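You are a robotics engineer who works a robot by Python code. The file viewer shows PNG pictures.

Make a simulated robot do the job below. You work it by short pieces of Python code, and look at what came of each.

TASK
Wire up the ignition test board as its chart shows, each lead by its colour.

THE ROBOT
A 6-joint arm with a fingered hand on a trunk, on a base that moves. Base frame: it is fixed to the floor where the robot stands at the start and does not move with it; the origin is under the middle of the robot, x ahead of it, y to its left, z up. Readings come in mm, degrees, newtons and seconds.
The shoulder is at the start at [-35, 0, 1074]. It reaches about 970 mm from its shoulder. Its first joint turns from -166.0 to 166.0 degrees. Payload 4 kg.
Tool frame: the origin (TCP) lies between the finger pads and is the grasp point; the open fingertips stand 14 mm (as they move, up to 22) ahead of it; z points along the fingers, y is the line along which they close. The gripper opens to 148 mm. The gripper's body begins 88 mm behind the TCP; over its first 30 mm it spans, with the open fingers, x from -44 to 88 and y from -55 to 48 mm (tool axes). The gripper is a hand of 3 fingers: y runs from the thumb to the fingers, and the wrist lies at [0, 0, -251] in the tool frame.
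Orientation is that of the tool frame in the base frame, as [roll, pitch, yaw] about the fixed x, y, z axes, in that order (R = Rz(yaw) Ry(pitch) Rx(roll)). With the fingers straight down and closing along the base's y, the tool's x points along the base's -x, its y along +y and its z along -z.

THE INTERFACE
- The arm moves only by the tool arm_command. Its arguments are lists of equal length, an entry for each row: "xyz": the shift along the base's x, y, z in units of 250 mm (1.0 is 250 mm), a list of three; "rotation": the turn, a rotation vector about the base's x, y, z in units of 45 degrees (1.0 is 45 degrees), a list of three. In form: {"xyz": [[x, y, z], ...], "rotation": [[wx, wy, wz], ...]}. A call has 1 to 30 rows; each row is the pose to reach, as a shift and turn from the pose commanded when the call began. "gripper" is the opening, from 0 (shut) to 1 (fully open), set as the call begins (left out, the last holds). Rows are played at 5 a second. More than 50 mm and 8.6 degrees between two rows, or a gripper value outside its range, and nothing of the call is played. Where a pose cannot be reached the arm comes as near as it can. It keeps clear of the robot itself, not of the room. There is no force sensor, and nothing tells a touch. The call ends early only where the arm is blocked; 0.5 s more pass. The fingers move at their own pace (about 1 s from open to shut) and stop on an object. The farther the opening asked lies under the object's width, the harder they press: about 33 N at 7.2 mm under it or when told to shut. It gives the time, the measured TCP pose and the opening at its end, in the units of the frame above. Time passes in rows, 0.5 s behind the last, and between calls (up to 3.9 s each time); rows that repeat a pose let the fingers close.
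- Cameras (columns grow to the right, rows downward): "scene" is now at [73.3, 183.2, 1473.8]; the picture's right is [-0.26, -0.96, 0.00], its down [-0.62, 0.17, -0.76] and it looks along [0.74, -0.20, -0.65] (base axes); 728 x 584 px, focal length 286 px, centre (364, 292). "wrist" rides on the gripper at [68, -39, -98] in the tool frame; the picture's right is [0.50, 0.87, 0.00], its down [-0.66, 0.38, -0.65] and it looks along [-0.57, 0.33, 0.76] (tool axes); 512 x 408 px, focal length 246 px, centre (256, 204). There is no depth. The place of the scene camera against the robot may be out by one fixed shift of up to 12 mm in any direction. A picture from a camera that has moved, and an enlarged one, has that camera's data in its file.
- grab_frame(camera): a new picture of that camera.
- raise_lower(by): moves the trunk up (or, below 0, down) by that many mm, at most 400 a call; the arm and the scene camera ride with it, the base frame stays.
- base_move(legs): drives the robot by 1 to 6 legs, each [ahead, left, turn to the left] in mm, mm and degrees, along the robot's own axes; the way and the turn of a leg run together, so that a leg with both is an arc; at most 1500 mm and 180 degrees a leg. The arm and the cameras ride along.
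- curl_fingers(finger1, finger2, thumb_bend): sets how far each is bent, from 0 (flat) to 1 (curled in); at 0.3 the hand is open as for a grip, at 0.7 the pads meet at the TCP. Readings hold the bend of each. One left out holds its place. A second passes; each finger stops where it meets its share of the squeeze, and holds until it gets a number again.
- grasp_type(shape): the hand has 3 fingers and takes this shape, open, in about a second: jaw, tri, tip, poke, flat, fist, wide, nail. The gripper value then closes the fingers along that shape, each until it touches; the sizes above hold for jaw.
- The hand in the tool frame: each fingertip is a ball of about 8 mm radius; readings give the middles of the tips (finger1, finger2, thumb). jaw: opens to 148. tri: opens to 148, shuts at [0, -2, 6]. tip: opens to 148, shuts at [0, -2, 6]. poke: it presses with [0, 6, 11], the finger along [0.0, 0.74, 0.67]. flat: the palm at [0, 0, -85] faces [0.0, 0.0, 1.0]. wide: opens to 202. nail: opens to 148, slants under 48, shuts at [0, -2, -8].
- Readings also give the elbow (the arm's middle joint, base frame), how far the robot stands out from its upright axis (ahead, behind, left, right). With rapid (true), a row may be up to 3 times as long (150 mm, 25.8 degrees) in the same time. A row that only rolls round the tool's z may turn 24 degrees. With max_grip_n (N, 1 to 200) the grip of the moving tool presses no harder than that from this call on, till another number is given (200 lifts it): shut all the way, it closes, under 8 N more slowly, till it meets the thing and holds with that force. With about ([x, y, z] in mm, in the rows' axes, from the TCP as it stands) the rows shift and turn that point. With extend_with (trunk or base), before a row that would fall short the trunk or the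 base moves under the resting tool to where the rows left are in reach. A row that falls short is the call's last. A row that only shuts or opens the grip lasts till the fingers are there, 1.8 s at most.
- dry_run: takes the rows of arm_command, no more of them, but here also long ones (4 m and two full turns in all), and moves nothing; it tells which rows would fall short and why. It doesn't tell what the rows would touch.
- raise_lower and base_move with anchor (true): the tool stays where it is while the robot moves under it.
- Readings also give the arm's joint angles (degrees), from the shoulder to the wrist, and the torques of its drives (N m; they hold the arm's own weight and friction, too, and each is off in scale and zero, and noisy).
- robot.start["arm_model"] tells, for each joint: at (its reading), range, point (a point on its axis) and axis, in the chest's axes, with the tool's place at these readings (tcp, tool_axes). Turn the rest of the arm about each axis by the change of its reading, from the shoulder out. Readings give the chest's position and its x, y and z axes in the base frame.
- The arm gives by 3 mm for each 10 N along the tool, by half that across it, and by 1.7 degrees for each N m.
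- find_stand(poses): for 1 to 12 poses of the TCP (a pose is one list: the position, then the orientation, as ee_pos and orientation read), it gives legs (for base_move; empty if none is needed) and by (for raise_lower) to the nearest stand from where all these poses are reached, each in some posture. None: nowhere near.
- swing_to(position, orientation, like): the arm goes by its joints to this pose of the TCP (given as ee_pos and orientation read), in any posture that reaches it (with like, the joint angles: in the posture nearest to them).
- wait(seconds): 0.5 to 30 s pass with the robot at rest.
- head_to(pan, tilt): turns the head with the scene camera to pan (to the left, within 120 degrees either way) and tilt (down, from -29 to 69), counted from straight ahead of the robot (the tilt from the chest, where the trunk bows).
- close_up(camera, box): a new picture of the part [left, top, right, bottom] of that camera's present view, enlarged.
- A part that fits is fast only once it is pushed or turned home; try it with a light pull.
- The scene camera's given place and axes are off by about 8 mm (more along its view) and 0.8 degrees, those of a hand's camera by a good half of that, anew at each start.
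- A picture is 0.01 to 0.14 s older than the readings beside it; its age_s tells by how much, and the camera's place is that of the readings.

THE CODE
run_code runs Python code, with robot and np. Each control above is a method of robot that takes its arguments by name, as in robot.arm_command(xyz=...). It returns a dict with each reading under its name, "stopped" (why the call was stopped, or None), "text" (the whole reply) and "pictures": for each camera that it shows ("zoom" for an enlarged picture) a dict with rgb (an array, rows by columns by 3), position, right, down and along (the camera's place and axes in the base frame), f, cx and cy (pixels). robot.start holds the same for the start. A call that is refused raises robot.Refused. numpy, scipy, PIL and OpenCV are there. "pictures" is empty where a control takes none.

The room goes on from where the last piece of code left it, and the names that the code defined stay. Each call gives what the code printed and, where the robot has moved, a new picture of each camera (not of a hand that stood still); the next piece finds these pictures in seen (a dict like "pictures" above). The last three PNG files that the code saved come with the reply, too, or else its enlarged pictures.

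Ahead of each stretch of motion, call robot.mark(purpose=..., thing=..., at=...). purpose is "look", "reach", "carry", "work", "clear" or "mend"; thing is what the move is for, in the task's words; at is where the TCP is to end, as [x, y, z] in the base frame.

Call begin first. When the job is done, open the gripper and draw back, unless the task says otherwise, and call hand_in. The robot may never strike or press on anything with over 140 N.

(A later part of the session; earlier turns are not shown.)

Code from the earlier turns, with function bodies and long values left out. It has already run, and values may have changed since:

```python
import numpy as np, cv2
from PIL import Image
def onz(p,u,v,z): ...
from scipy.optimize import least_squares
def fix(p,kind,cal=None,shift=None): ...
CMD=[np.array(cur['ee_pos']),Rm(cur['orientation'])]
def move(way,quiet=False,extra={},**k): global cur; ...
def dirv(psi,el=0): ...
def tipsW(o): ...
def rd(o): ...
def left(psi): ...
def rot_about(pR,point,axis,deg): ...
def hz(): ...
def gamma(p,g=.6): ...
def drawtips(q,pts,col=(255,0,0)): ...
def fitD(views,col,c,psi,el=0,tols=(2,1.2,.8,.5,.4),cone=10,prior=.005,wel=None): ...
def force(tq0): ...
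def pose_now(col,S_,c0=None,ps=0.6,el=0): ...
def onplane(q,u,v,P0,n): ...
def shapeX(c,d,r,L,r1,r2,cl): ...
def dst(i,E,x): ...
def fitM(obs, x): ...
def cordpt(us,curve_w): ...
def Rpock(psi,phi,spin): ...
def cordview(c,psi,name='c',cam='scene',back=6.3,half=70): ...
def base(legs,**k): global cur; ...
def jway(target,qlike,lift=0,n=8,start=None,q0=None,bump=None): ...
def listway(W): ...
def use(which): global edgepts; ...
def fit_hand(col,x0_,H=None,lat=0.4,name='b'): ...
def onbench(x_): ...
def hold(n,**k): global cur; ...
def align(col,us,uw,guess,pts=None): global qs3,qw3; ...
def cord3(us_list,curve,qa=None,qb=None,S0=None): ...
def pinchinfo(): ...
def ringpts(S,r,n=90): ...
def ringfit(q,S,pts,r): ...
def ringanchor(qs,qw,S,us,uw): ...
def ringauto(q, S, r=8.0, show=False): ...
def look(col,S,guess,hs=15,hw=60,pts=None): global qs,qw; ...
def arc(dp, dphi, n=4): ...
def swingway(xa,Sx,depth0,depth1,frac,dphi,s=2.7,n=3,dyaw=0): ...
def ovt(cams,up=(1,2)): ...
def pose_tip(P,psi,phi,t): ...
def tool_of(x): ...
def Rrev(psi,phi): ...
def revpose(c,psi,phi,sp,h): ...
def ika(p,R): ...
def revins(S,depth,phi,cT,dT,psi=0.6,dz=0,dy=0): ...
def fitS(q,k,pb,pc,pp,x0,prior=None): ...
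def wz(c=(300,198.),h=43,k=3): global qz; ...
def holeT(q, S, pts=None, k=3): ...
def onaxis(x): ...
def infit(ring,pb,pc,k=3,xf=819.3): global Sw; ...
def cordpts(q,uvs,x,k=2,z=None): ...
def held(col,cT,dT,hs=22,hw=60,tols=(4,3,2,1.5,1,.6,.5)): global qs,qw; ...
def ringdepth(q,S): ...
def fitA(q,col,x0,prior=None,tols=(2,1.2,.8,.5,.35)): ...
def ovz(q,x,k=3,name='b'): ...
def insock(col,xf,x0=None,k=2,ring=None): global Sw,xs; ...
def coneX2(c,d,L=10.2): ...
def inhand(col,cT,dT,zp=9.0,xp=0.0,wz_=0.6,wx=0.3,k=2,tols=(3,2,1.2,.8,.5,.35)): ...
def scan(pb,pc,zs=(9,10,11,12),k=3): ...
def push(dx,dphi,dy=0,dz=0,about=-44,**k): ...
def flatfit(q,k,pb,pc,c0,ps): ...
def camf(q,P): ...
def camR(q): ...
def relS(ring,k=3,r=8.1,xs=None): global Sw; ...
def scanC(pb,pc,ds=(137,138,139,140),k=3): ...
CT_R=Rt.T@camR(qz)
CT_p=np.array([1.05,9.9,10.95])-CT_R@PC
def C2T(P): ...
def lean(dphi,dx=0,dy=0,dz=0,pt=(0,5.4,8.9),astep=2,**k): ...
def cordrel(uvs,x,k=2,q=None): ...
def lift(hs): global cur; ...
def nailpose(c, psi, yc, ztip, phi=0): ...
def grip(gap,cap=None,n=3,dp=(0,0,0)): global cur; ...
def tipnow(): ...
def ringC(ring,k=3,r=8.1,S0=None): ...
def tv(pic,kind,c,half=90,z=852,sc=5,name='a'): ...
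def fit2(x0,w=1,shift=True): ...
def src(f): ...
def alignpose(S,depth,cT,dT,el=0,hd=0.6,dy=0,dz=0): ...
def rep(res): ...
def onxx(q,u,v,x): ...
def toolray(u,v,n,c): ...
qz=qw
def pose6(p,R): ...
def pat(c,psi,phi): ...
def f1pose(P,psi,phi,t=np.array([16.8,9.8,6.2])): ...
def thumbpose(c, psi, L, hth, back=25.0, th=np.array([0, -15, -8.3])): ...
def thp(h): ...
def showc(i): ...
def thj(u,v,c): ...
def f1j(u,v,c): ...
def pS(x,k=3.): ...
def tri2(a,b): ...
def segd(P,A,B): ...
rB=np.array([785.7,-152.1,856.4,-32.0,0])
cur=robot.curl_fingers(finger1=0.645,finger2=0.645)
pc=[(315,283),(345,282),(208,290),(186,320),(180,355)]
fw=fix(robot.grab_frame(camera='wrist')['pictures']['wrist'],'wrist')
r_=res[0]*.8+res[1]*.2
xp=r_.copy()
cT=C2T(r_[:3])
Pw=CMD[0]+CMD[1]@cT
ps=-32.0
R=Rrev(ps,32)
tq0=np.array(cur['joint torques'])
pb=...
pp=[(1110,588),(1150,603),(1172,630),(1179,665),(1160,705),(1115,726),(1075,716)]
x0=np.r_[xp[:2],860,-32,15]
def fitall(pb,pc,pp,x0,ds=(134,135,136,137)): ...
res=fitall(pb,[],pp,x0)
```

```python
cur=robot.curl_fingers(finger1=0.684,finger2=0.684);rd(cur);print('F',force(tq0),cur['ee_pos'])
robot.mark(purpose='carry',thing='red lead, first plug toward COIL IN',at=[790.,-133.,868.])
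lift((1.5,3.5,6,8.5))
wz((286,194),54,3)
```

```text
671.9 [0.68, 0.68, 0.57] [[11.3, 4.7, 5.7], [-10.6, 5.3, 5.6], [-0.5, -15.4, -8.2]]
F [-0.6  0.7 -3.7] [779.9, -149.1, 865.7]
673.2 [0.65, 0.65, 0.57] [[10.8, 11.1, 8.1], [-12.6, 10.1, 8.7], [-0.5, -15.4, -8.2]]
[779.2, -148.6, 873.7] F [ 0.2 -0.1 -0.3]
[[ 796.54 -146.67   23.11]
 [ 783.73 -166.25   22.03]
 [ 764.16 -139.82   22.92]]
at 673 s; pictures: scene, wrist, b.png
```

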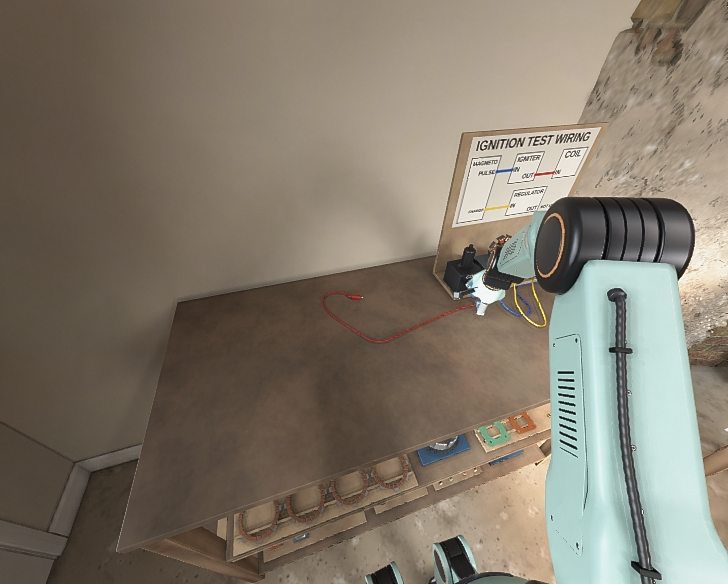

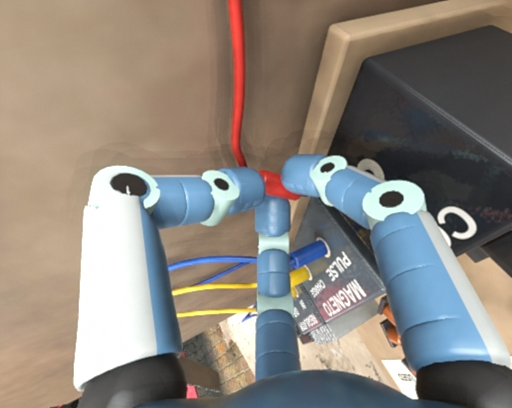

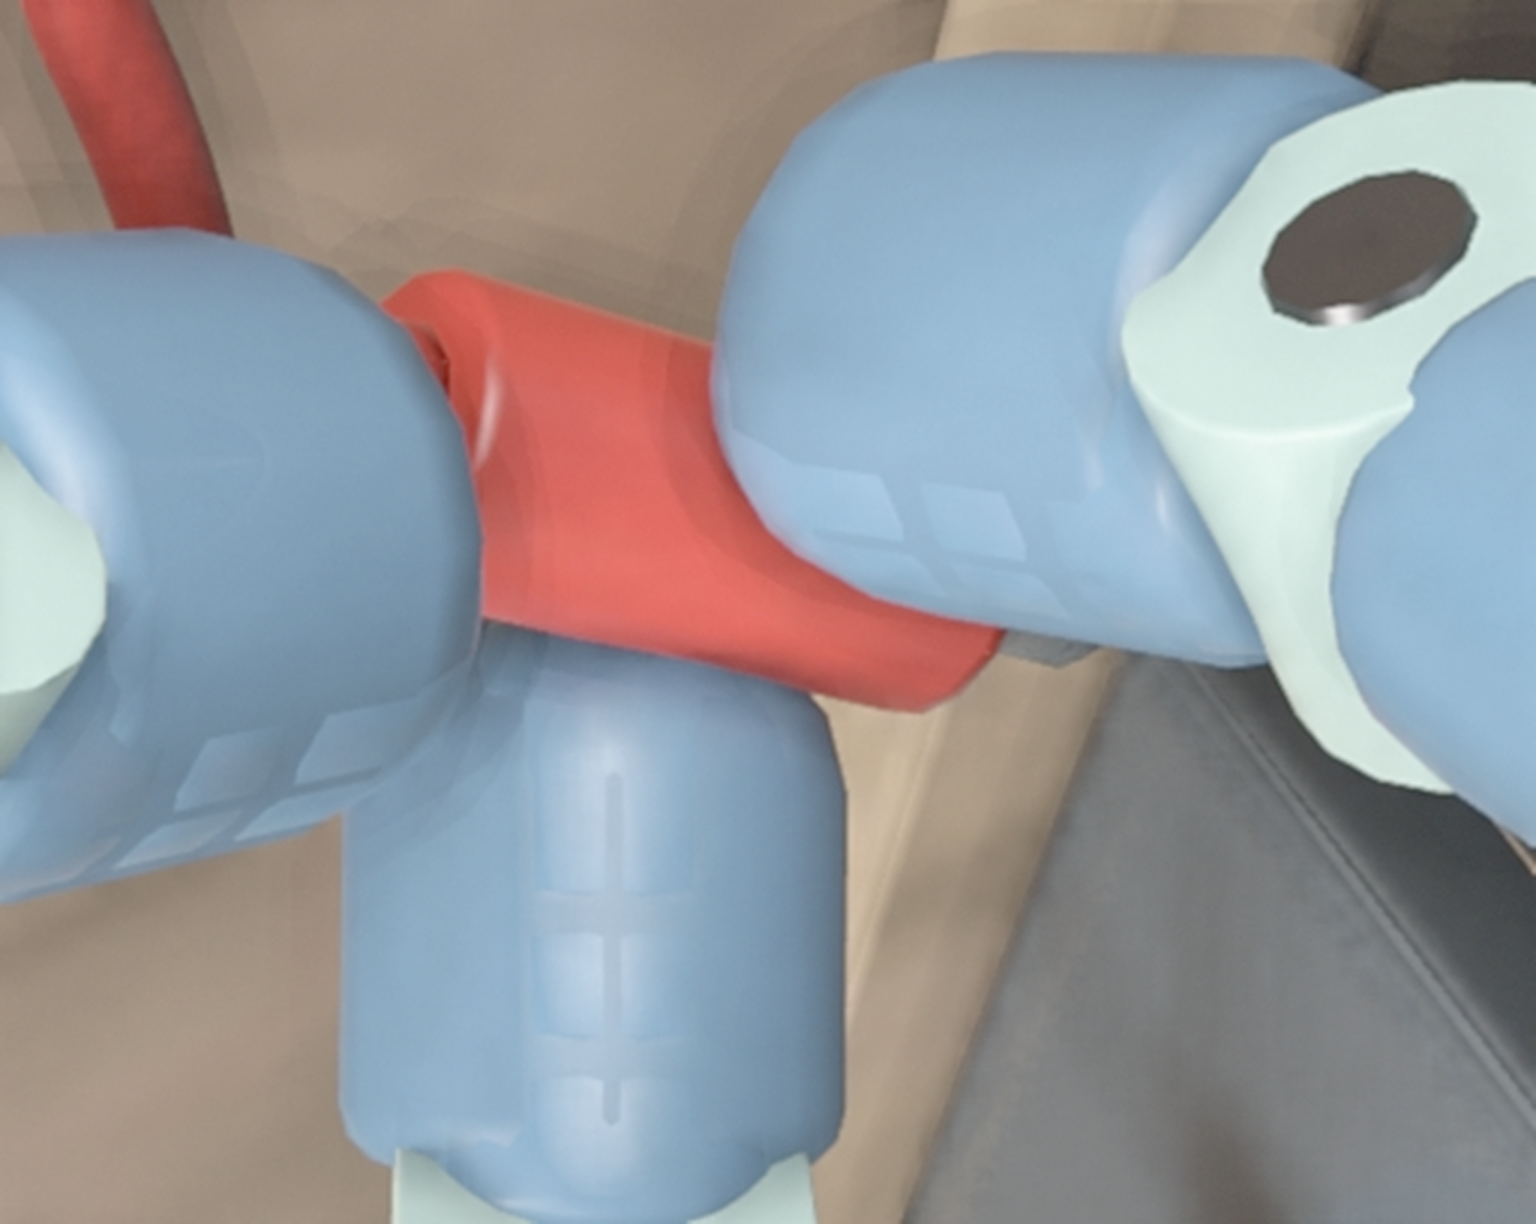

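```python
pb=[(386,298),(415,276),(460,270),(510,284),(600,312),(705,341),(1000,637),(978,672),(952,699),(920,712),(880,709),(815,693),(720,670),(620,645),(500,617)]
pp=[(1092,652),(1060,666),(1015,660)]
x0=np.r_[786,-151,868,-32,12]
res=fitall(pb,[],pp,x0,ds=(135,136,137,138))
```

```text
None 3 [ 787.5 -152.2  865.7  -29.7   18.9] 0.141 depth 137.8 tool [ 0.7  4.5 11.5] yaw 2.3 pitch 13.0 z@y6 11.8 tip [ 805.7 -162.6  872.9]
None 0 [ 787.1 -151.3  866.3  -28.7   18.2] 0.038 depth 136.7 tool [ 1.3  4.1 10.6] yaw 3.3 pitch 13.6 z@y6 11.1 tip [ 805.6 -161.4  873.2]
135 0 [ 786.5 -150.   867.1  -29.7   16.3] 0.062 depth 135.0 tool [2.1 3.5 9.3] yaw 2.2 pitch 15.6 z@y6 10.0 tip [ 805.  -160.6  873.3]
136 0 [ 786.9 -150.8  866.6  -29.1   17.4] 0.042 depth 136.0 tool [ 1.7  3.9 10.1] yaw 2.8 pitch 14.5 z@y6 10.6 tip [ 805.4 -161.1  873.2]
137 0 [ 787.2 -151.6  866.1  -28.4   18.7] 0.038 depth 137.0 tool [ 1.2  4.2 10.9] yaw 3.5 pitch 13.2 z@y6 11.3 tip [ 805.7 -161.6  873.2]
138 0 [ 787.6 -152.3  865.6  -27.7   20. ] 0.054 depth 138.0 tool [ 0.7  4.6 11.7] yaw 4.2 pitch 11.9 z@y6 11.9 tip [ 806.1 -162.   873.2]
at 673 s; pictures: none, as the robot has not moved
```

```python
r_=res[1];PC=camf(qz,r_[:3]);DC=camR(qz).T@dirv(r_[3],r_[4]);cT=CT_p+CT_R@PC;dT=CT_R@DC
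def plugpose(c,hd,el):
    f=lambda v:Rrev(v[0],v[1])@dT-dirv(hd,el)
    v=least_squares(f,[hd,30.]).x;R=Rrev(*v);return np.array(c,float)-R@cT,R,v
print(CMD[0]+CMD[1]@cT)
pl,Rl,v=plugpose([798.3,-137,866.2],-2,26.5);print(pl,v)
pm,Rmm,_=plugpose([793.5,-143.5,867.2],-16,23)
robot.mark(purpose='mend',thing='red lead, first plug: rest it on the ledge for a better grip',at=[float(a) for a in pl])
o=move([(pm,Rmm),(pl,Rl)],step=4,astep=4.5);rd(cur);tq0=np.array(cur['joint torques'])
wz((286,194),54,3)
```

```text
[ 790.46 -150.37  865.62]
[ 788.24 -137.37  871.64] [-5.54 40.18]
t 675.5 pos [785.0, -139.0, 871.9] err [-3.24 -1.63  0.26] aerr [-0.   -0.02  0.04] 
 q [35.9, 40.4, 0.0, 89.7, 79.9, 23.6, -99.0] tips [[10.9, 6.1, 6.1], [-10.7, 5.6, 6.7], [-0.5, -15.4, -8.2]] [0.67, 0.67, 0.57] base [200.5, 203.5, 0.4] chest [133.9, 202.6, 1078.1]
675.5 [0.67, 0.67, 0.57] [[10.9, 6.1, 6.1], [-10.7, 5.6, 6.7], [-0.5, -15.4, -8.2]]
at 675 s; pictures: scene, wrist, b.png
```

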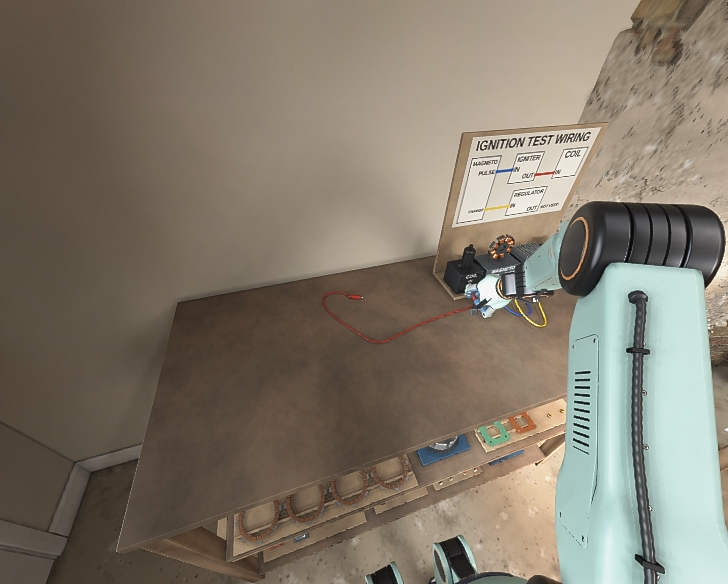

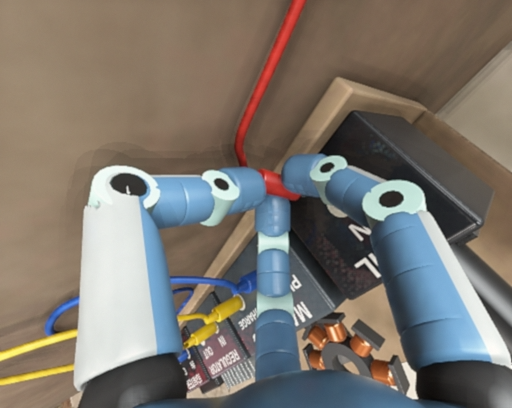

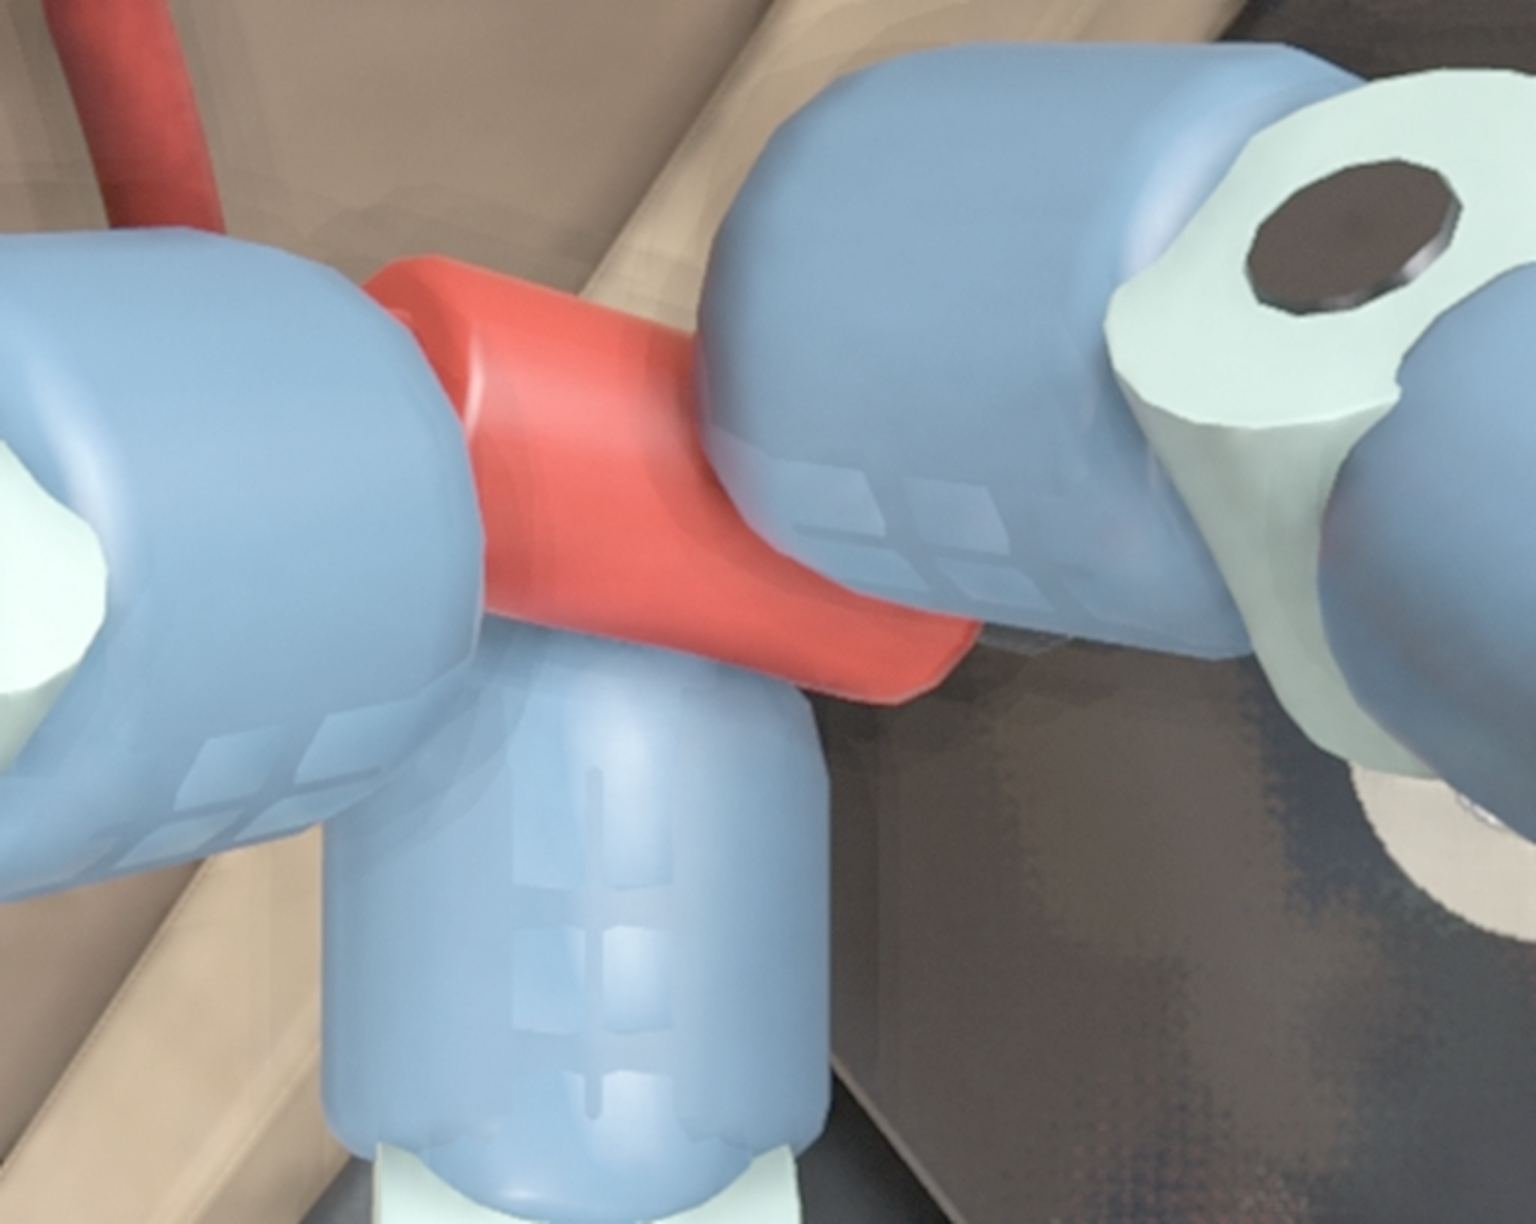

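```python
pb=[(364,286),(395,262),(440,255),(490,268),(580,295),(690,330),(980,628),(958,660),(935,687),(900,704),(860,701),(800,686),(710,662),(610,638),(500,611)]
pp=[(1068,640),(1035,653),(995,646)]
x0=np.r_[795,-139,866,-2,26]
res=fitall(pb,[],pp,x0,ds=(135,136,137,138))
fw=fix(robot.grab_frame(camera='wrist')['pictures']['wrist'],'wrist')
for uv in [(582,292),(772,5),(205,862),(10,1150)]: print('ledge foot',onz(qz,uv[0]/3,uv[1]/3,851))
for uv in [(1220,42),(1246,3),(345,1160),(302,1220)]: print('face foot',onz(qz,uv[0]/3,uv[1]/3,863))
ring=[(1350,768),(1365,815),(1400,865),(1450,910),(1500,935),(1530,941)]
Sf,S1=ringC(ring)
```

```text
None 3 [ 793.7 -139.1  866.9   -4.4   25.7] 0.102 depth 136.2 tool [ 1.4  3.1 10.4] yaw 1.0 pitch 14.7 z@y6 11.2 tip [ 813.6 -140.6  876.6]
None 0 [ 793.2 -138.7  867.2   -3.6   25.5] 0.047 depth 135.5 tool [1.8 2.8 9.9] yaw 1.8 pitch 14.9 z@y6 10.7 tip [ 813.2 -139.9  876.7]
135 0 [ 792.8 -138.4  867.4   -3.9   24.9] 0.047 depth 135.0 tool [2.  2.7 9.5] yaw 1.5 pitch 15.5 z@y6 10.4 tip [ 812.9 -139.8  876.7]
136 0 [ 793.6 -139.   867.    -3.2   26.1] 0.048 depth 136.0 tool [ 1.6  3.  10.3] yaw 2.1 pitch 14.3 z@y6 11.1 tip [ 813.5 -140.1  876.8]
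137 0 [ 794.3 -139.5  866.6   -2.5   27.4] 0.063 depth 137.0 tool [ 1.1  3.4 11.1] yaw 2.7 pitch 13.0 z@y6 11.7 tip [ 814.  -140.3  876.8]
138 0 [ 795.  -140.   866.2   -1.7   28.7] 0.086 depth 138.0 tool [ 0.6  3.7 11.9] yaw 3.4 pitch 11.6 z@y6 12.4 tip [ 814.5 -140.6  876.9]
ledge foot [ 808.25 -145.87  851.  ]
ledge foot [ 808.03 -129.31  851.  ]
ledge foot [ 808.81 -187.13  851.  ]
ledge foot [ 808.73 -213.57  851.  ]
face foot [ 819.66 -121.53  863.  ]
face foot [ 819.28 -119.43  863.  ]
face foot [ 819.68 -203.    863.  ]
face foot [ 820.14 -209.27  863.  ]
ring free [ 817.42 -131.27  892.81] 0.33 cam [ 46.86  -0.45 138.  ] | on old depth [ 817.7  -131.41  892.71] cam [ 46.94  -0.48 138.32]
at 675 s; pictures: none, as the robot has not moved
```

```python
c_=CMD[0]+CMD[1]@np.array([1.5,3.0,10.2])
p,R=rot_about((CMD[0],CMD[1]),c_,left(-4),-1.0);print((R@dT)[2],(CMD[1]@dT)[2])
o=move([(p+[1.6,0,-0.6],R),(p+[2.0,0,-2.7],R)],step=1.2);print('F',force(tq0));rd(cur)
wz((286,194),54,3)
```

```text
0.4617390987097786 0.44619781311005324
t 676.6 pos [788.2, -139.2, 870.6] err [-1.94 -1.84  1.82] aerr [-0.22  0.1   0.14] 
 q [35.9, 40.8, 0.0, 89.9, 83.2, 23.5, -102.3] tips [[10.9, 6.1, 6.1], [-10.7, 5.6, 6.7], [-0.5, -15.4, -8.2]] [0.67, 0.67, 0.57] base [200.5, 203.5, 0.4] chest [133.8, 202.6, 1078.1]
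F [ 0.   0.1 -0.9]
676.6 [0.67, 0.67, 0.57] [[10.9, 6.1, 6.1], [-10.7, 5.6, 6.7], [-0.5, -15.4, -8.2]]
at 677 s; pictures: scene, wrist, b.png
```

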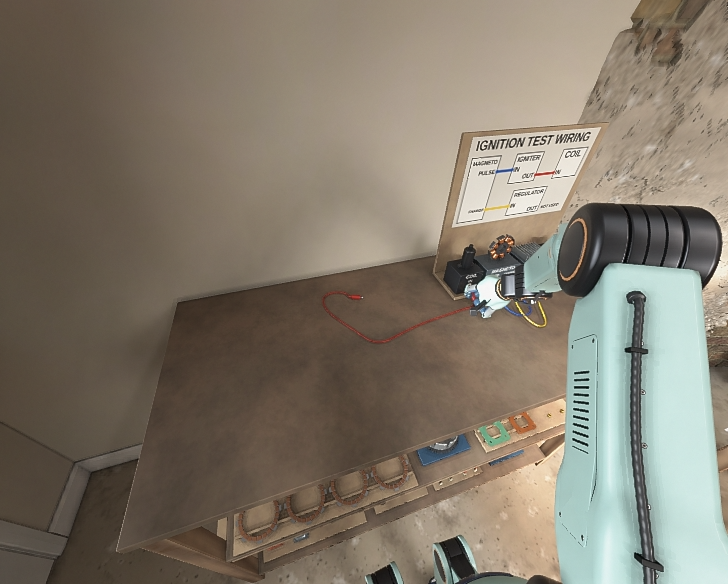

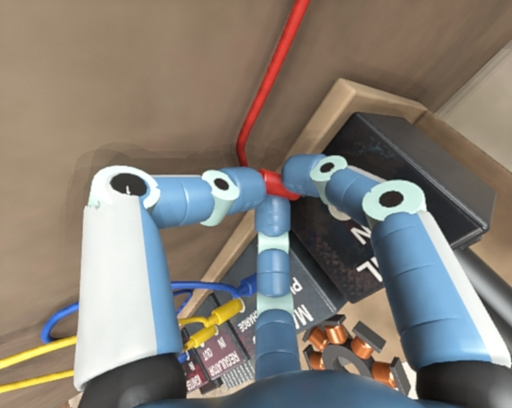

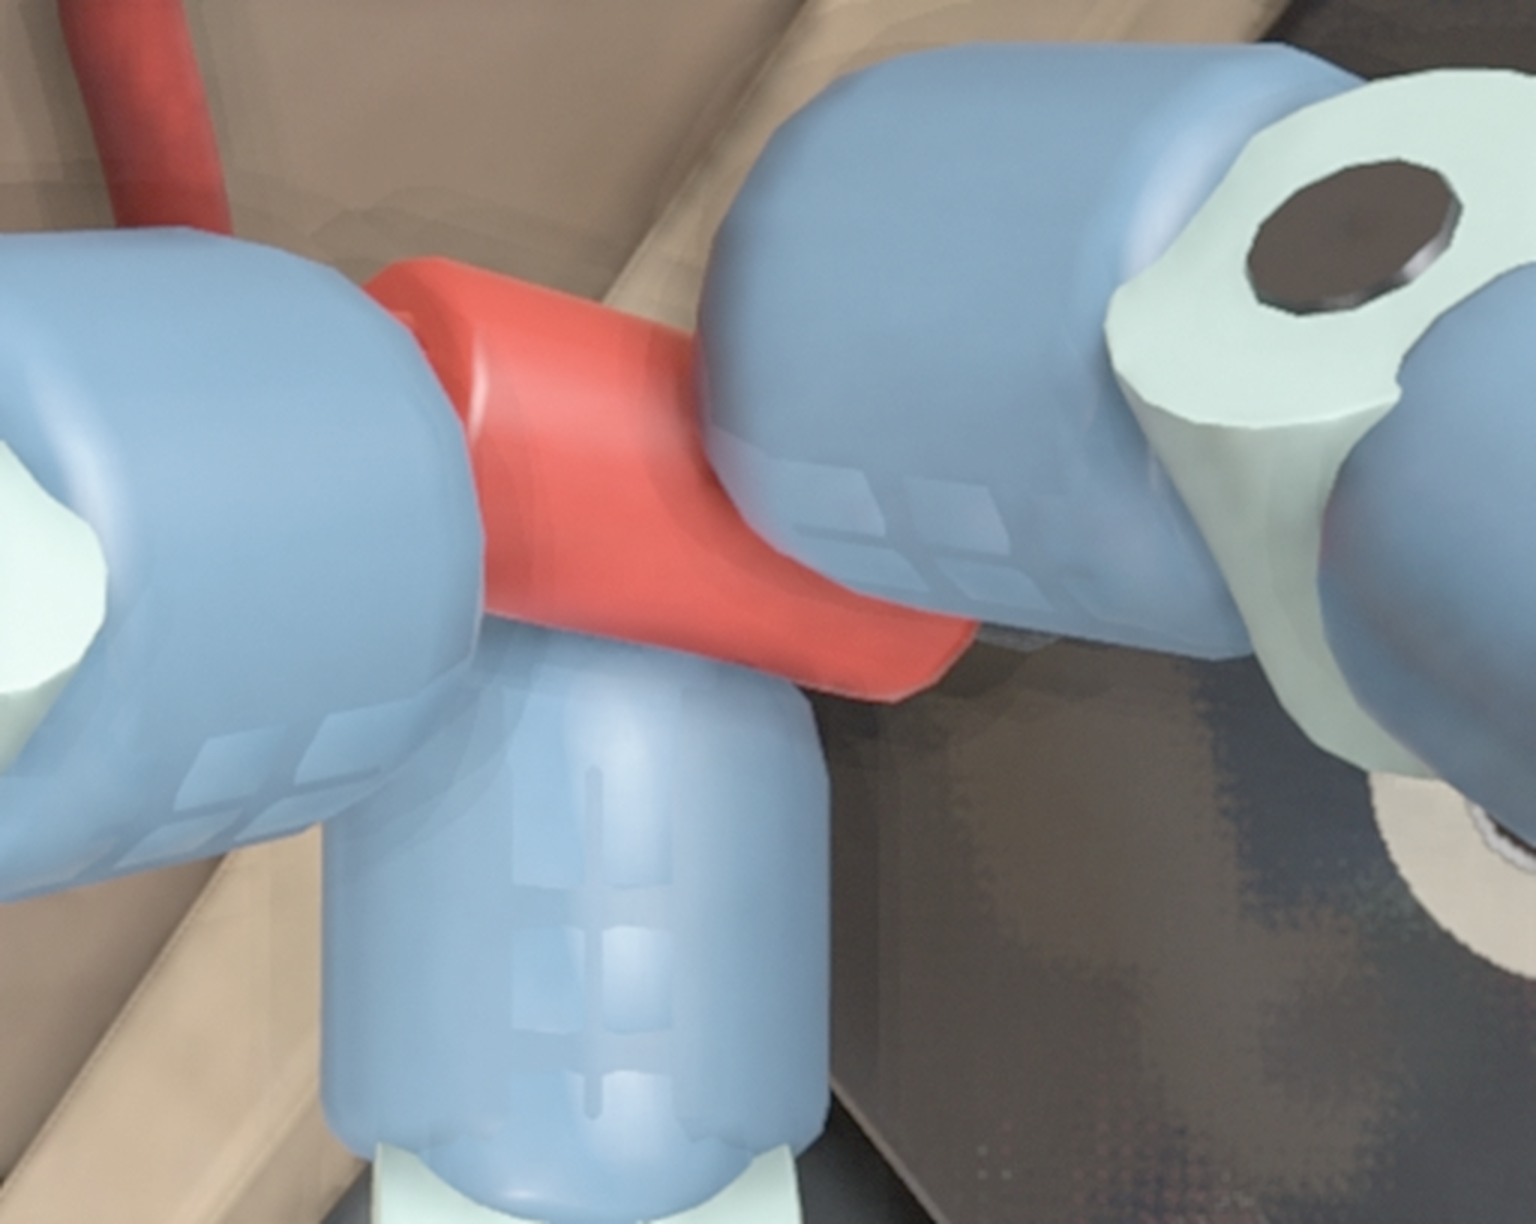

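```python
pb=[(364,287),(397,263),(442,257),(490,269),(580,296),(690,330),(977,626),(956,658),(932,686),(897,702),(858,699),(800,685),(710,661),(610,637),(500,611)]
pp=[(1062,638),(1030,651),(990,643)]
res=fitall(pb,[],pp,x0,ds=(135,136,137))
ring=[(1369,778),(1378,825),(1403,880),(1445,930),(1490,962),(1530,977)]
Sf,S1=ringC(ring)
zb=S1[2]-40.5
for uv in [(606,300),(806,3),(225,855),(5,1190)]: print('ledge foot',onz(qz,uv[0]/3,uv[1]/3,zb))
for uv in [(1257,40),(1290,3),(362,1165),(322,1220)]: print('face foot',onz(qz,uv[0]/3,uv[1]/3,zb+12))
for r_ in res[:2]:
    d=dirv(r_[3],r_[4]);E=np.array([S1[0]-10.2,r_[1],zb+12]);se=(E-r_[:3])@d
    print('s_e',se.round(1),'gap to edge',(np.linalg.norm((E-r_[:3]-se*d)[[0,2]])-6.1).round(1),'tail h',((r_[:3]-23.2*d)[2]-2.4-zb).round(1),'tip to face',(S1[0]-(r_[:3]+22.2*d)[0]-1.3).round(1))
```

```text
None 3 [ 797.1 -141.2  864.4   -4.6   25.7] 0.106 depth 136.6 tool [ 1.2  3.2 10.8] yaw 0.7 pitch 15.3 z@y6 11.6 tip [ 817.1 -142.8  874. ]
None 0 [ 796.6 -140.8  864.6   -3.7   25.5] 0.053 depth 135.9 tool [ 1.6  3.  10.2] yaw 1.6 pitch 15.5 z@y6 11.1 tip [ 816.6 -142.1  874.2]
135 0 [ 796.  -140.3  864.9   -4.2   24.5] 0.057 depth 135.0 tool [2.  2.6 9.5] yaw 1.1 pitch 16.4 z@y6 10.5 tip [ 816.1 -141.8  874.2]
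136 0 [ 796.7 -140.9  864.6   -3.6   25.7] 0.052 depth 136.0 tool [ 1.5  3.  10.3] yaw 1.6 pitch 15.3 z@y6 11.2 tip [ 816.7 -142.1  874.2]
137 0 [ 797.5 -141.4  864.2   -2.9   26.9] 0.061 depth 137.0 tool [ 1.1  3.4 11.1] yaw 2.2 pitch 14.1 z@y6 11.8 tip [ 817.2 -142.4  874.2]
ring free [ 816.62 -131.27  893.11] 0.27 cam [ 46.46   1.03 133.46] | on old depth [ 817.51 -131.74  892.83] cam [ 46.72   0.95 134.48]
ledge foot [ 807.24 -144.24  852.33]
ledge foot [ 806.94 -127.73  852.33]
ledge foot [ 807.33 -182.78  852.33]
ledge foot [ 808.35 -213.27  852.33]
face foot [ 816.96 -119.76  864.33]
face foot [ 817.24 -117.9   864.33]
face foot [ 817.5  -198.38  864.33]
face foot [ 817.97 -203.95  864.33]
s_e 9.1 gap to edge -1.7 tail h -0.4 tip to face -0.9
s_e 9.5 gap to edge -1.2 tail h -0.1 tip to face -0.4
at 677 s; pictures: none, as the robot has not moved
```

```python
o=move([(CMD[0]+[0,0,-0.9],CMD[1])],step=1.2,quiet=True);print('F',force(tq0))
cur=robot.curl_fingers(finger1=0.652,finger2=0.652);rd(cur);print('F',force(tq0),cur['ee_pos'])
wz((286,194),54,3)
```

```text
F [-0.8  0.7 -1.5]
678.1 [0.65, 0.65, 0.57] [[15.2, 9.5, 6.2], [-15.8, 8.5, 4.5], [-0.5, -15.4, -8.2]]
F [ 0.2  0.4 -0.7] [787.1, -139.3, 868.0]
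at 678 s; pictures: scene, wrist, b.png
```

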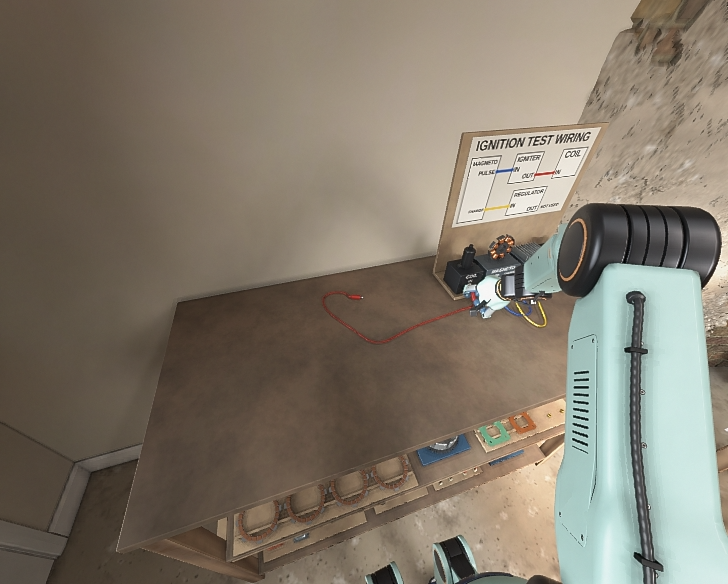

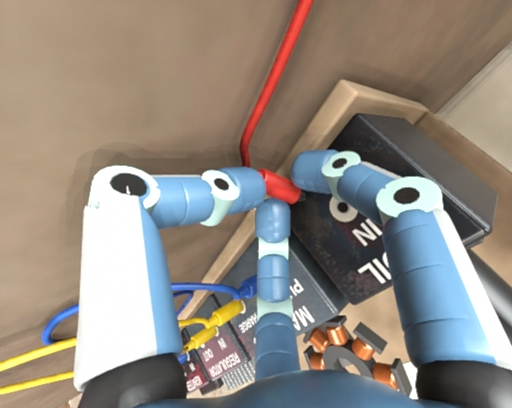

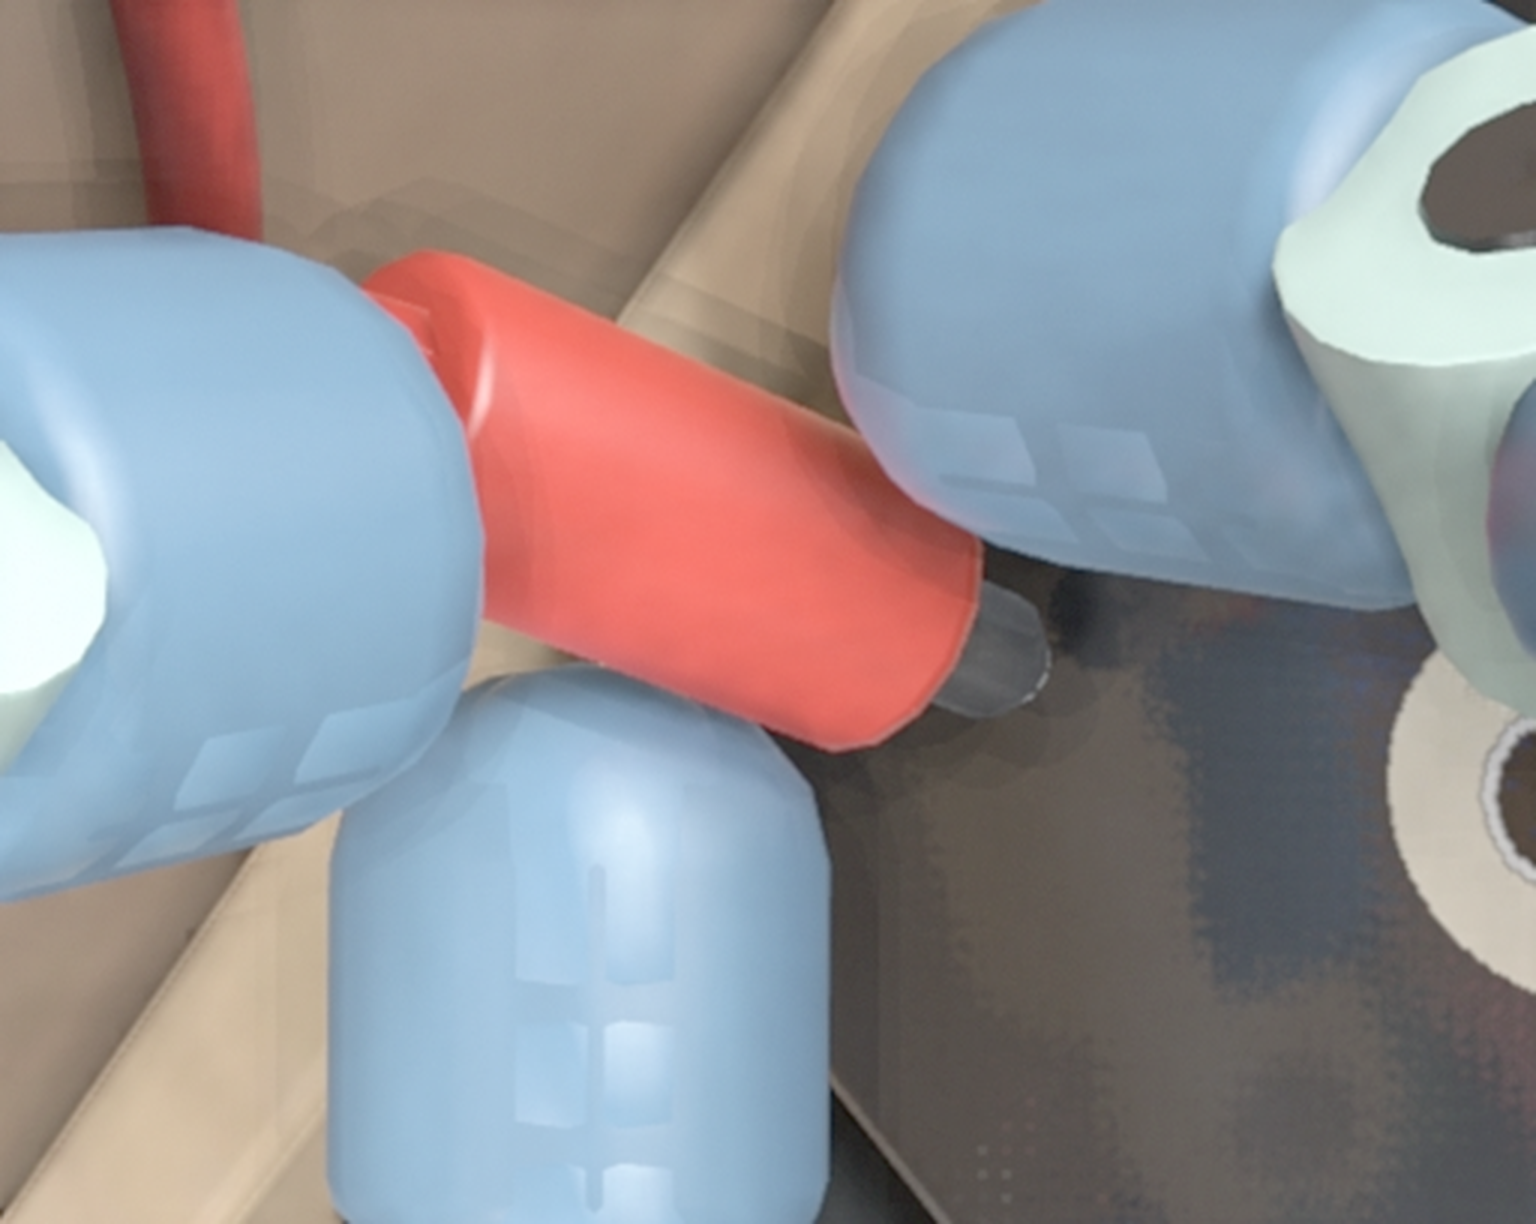

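```python
pb=[(366,284),(395,260),(432,250),(468,258),(540,288),(620,323),(740,377),(850,428),(983,550),(979,590),(965,645),(940,692),(912,720),(872,745),(835,751),(800,740),(720,708),(620,668),(500,622)]
pp=[(992,584),(1030,605),(1048,640),(1047,675),(1025,705),(980,717),(945,710)]
res=fitall(pb,[],pp,x0,ds=(135,136,137))
ring=[(1432,655),(1403,705),(1388,775),(1395,845),(1420,905),(1460,950),(1500,978),(1530,992)]
Sf,S1=ringC(ring)
zb=S1[2]-40.5
for r_ in res[:2]:
    d=dirv(r_[3],r_[4]);E=np.array([S1[0]-10.2,r_[1]+10*d[1],zb+12]);se=(E-r_[:3])@d
    print('s_e',se.round(1),'gap to edge',(np.linalg.norm((E-r_[:3]-se*d)[[0,2]])-6.1).round(1),'tail h',((r_[:3]-23.2*d)[2]-2.4-zb).round(1),'tip to face',(S1[0]-(r_[:3]+22.2*d)[0]-1.3).round(1))
q_old=qz;wz((286,194),54,3);print(np.abs(qz['rgb'].astype(float)-q_old['rgb']).mean())
```

```text
None 7 [ 793.8 -138.9  864.3  -10.8   26.8] 0.25 depth 134.4 tool [1.4 2.2 8.5] yaw -5.0 pitch 14.1 z@y6 9.4 tip [ 813.3 -142.6  874.3]
None 0 [ 794.9 -139.7  863.8  -10.    28.1] 0.056 depth 135.8 tool [0.8 2.7 9.6] yaw -4.2 pitch 12.8 z@y6 10.4 tip [ 814.2 -143.1  874.3]
135 0 [ 794.3 -139.3  864.1  -10.5   27.1] 0.059 depth 135.0 tool [1.1 2.4 9. ] yaw -4.8 pitch 13.9 z@y6 9.9 tip [ 813.7 -142.9  874.2]
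136 0 [ 795.  -139.8  863.7   -9.9   28.4] 0.055 depth 136.0 tool [0.7 2.8 9.8] yaw -4.1 pitch 12.6 z@y6 10.5 tip [ 814.3 -143.1  874.3]
137 0 [ 795.8 -140.3  863.4   -9.2   29.8] 0.063 depth 137.0 tool [ 0.2  3.2 10.6] yaw -3.4 pitch 11.2 z@y6 11.1 tip [ 814.8 -143.4  874.4]
ring free [ 817.83 -130.76  892.73] 0.55 cam [ 47.86   2.02 135.66] | on old depth [ 817.94 -130.84  892.66] cam [ 47.86   2.   135.81]
s_e 12.4 gap to edge 0.4 tail h -0.7 tip to face 3.3
s_e 11.5 gap to edge -0.3 tail h -1.7 tip to face 2.4
3.17214945874183
at 678 s; pictures: b.png
```

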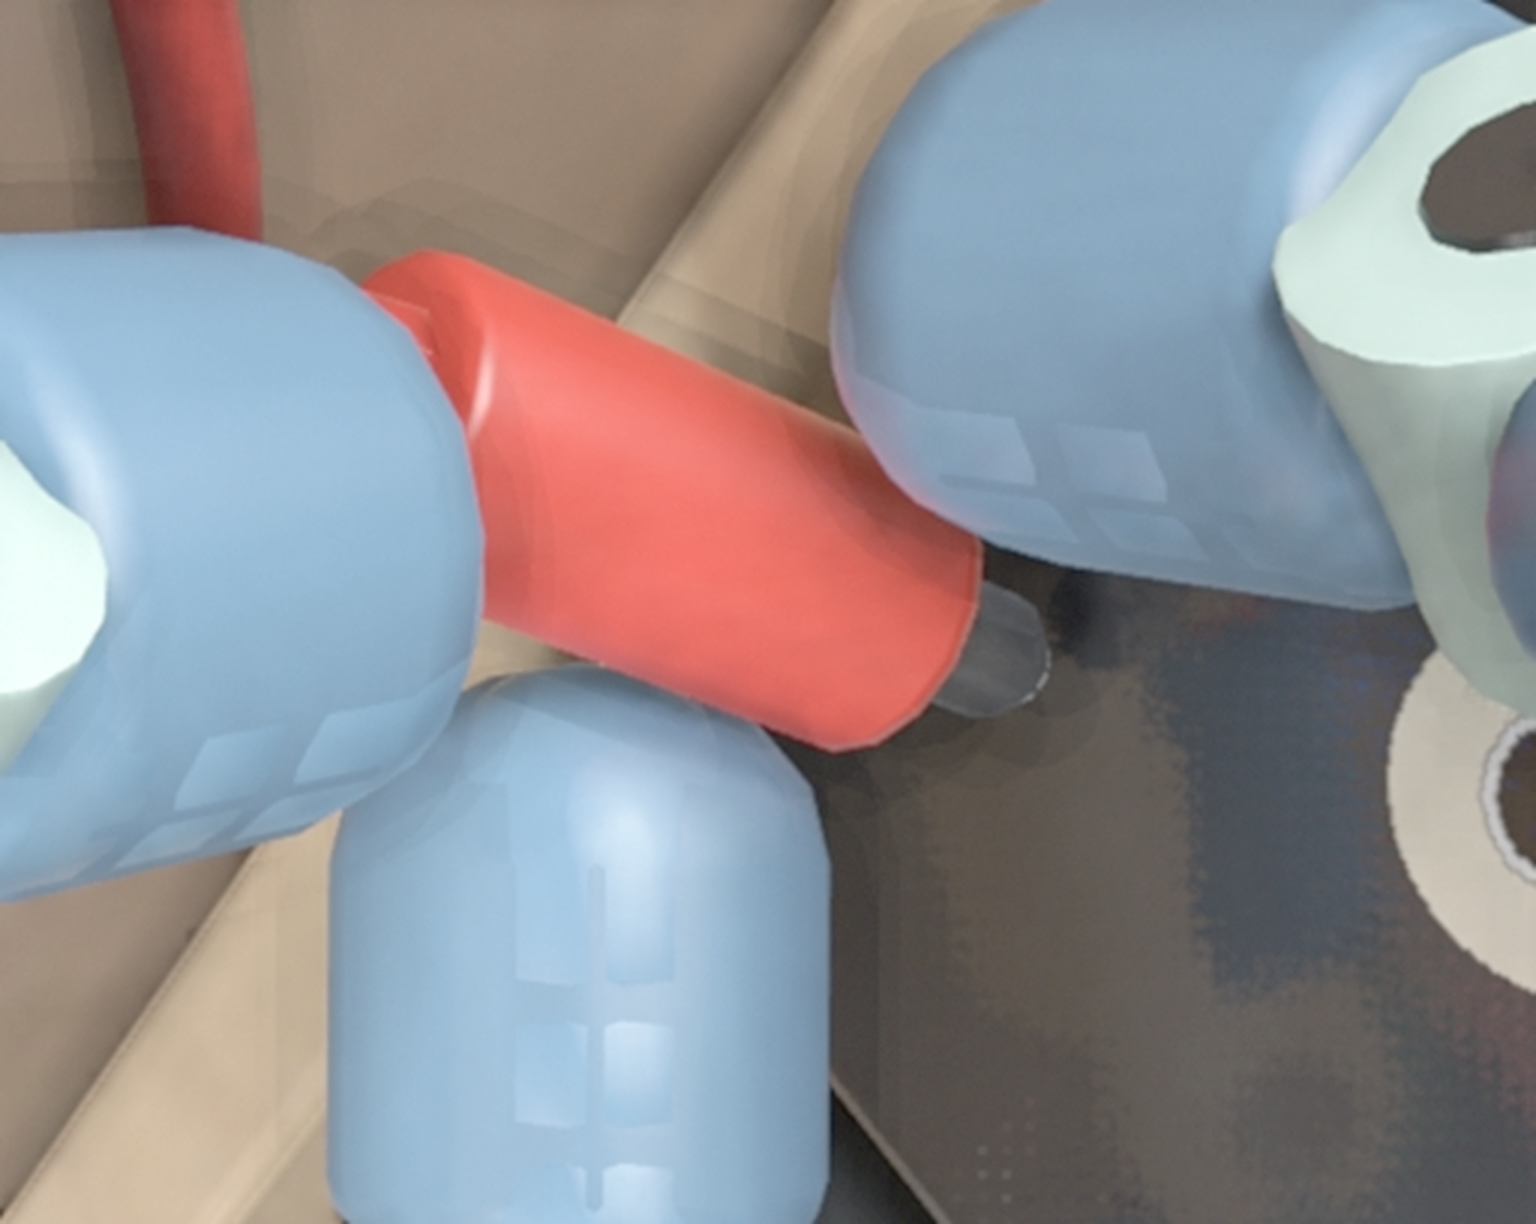

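```python
o=move([(CMD[0]+[0.7,0,-0.5],CMD[1]),(CMD[0]+[2.1,-0.2,-0.5],CMD[1])],step=0.9);print('F',force(tq0));rd(cur)
wz((286,194),54,3)
```

```text
t 679.0 pos [788.3, -138.4, 868.7] err [-3.94 -0.84  1.32] aerr [-0.11  0.19  0.14] 
 q [35.8, 41.1, 0.0, 89.6, 83.1, 23.5, -102.2] tips [[15.2, 9.5, 6.2], [-15.8, 8.5, 4.5], [-0.5, -15.4, -8.2]] [0.65, 0.65, 0.57] base [200.5, 203.5, 0.4] chest [133.8, 202.6, 1078.1]
F [ 1.5  0.1 -1.6]
679.0 [0.65, 0.65, 0.57] [[15.2, 9.5, 6.2], [-15.8, 8.5, 4.5], [-0.5, -15.4, -8.2]]
at 679 s; pictures: scene, wrist, b.png
```

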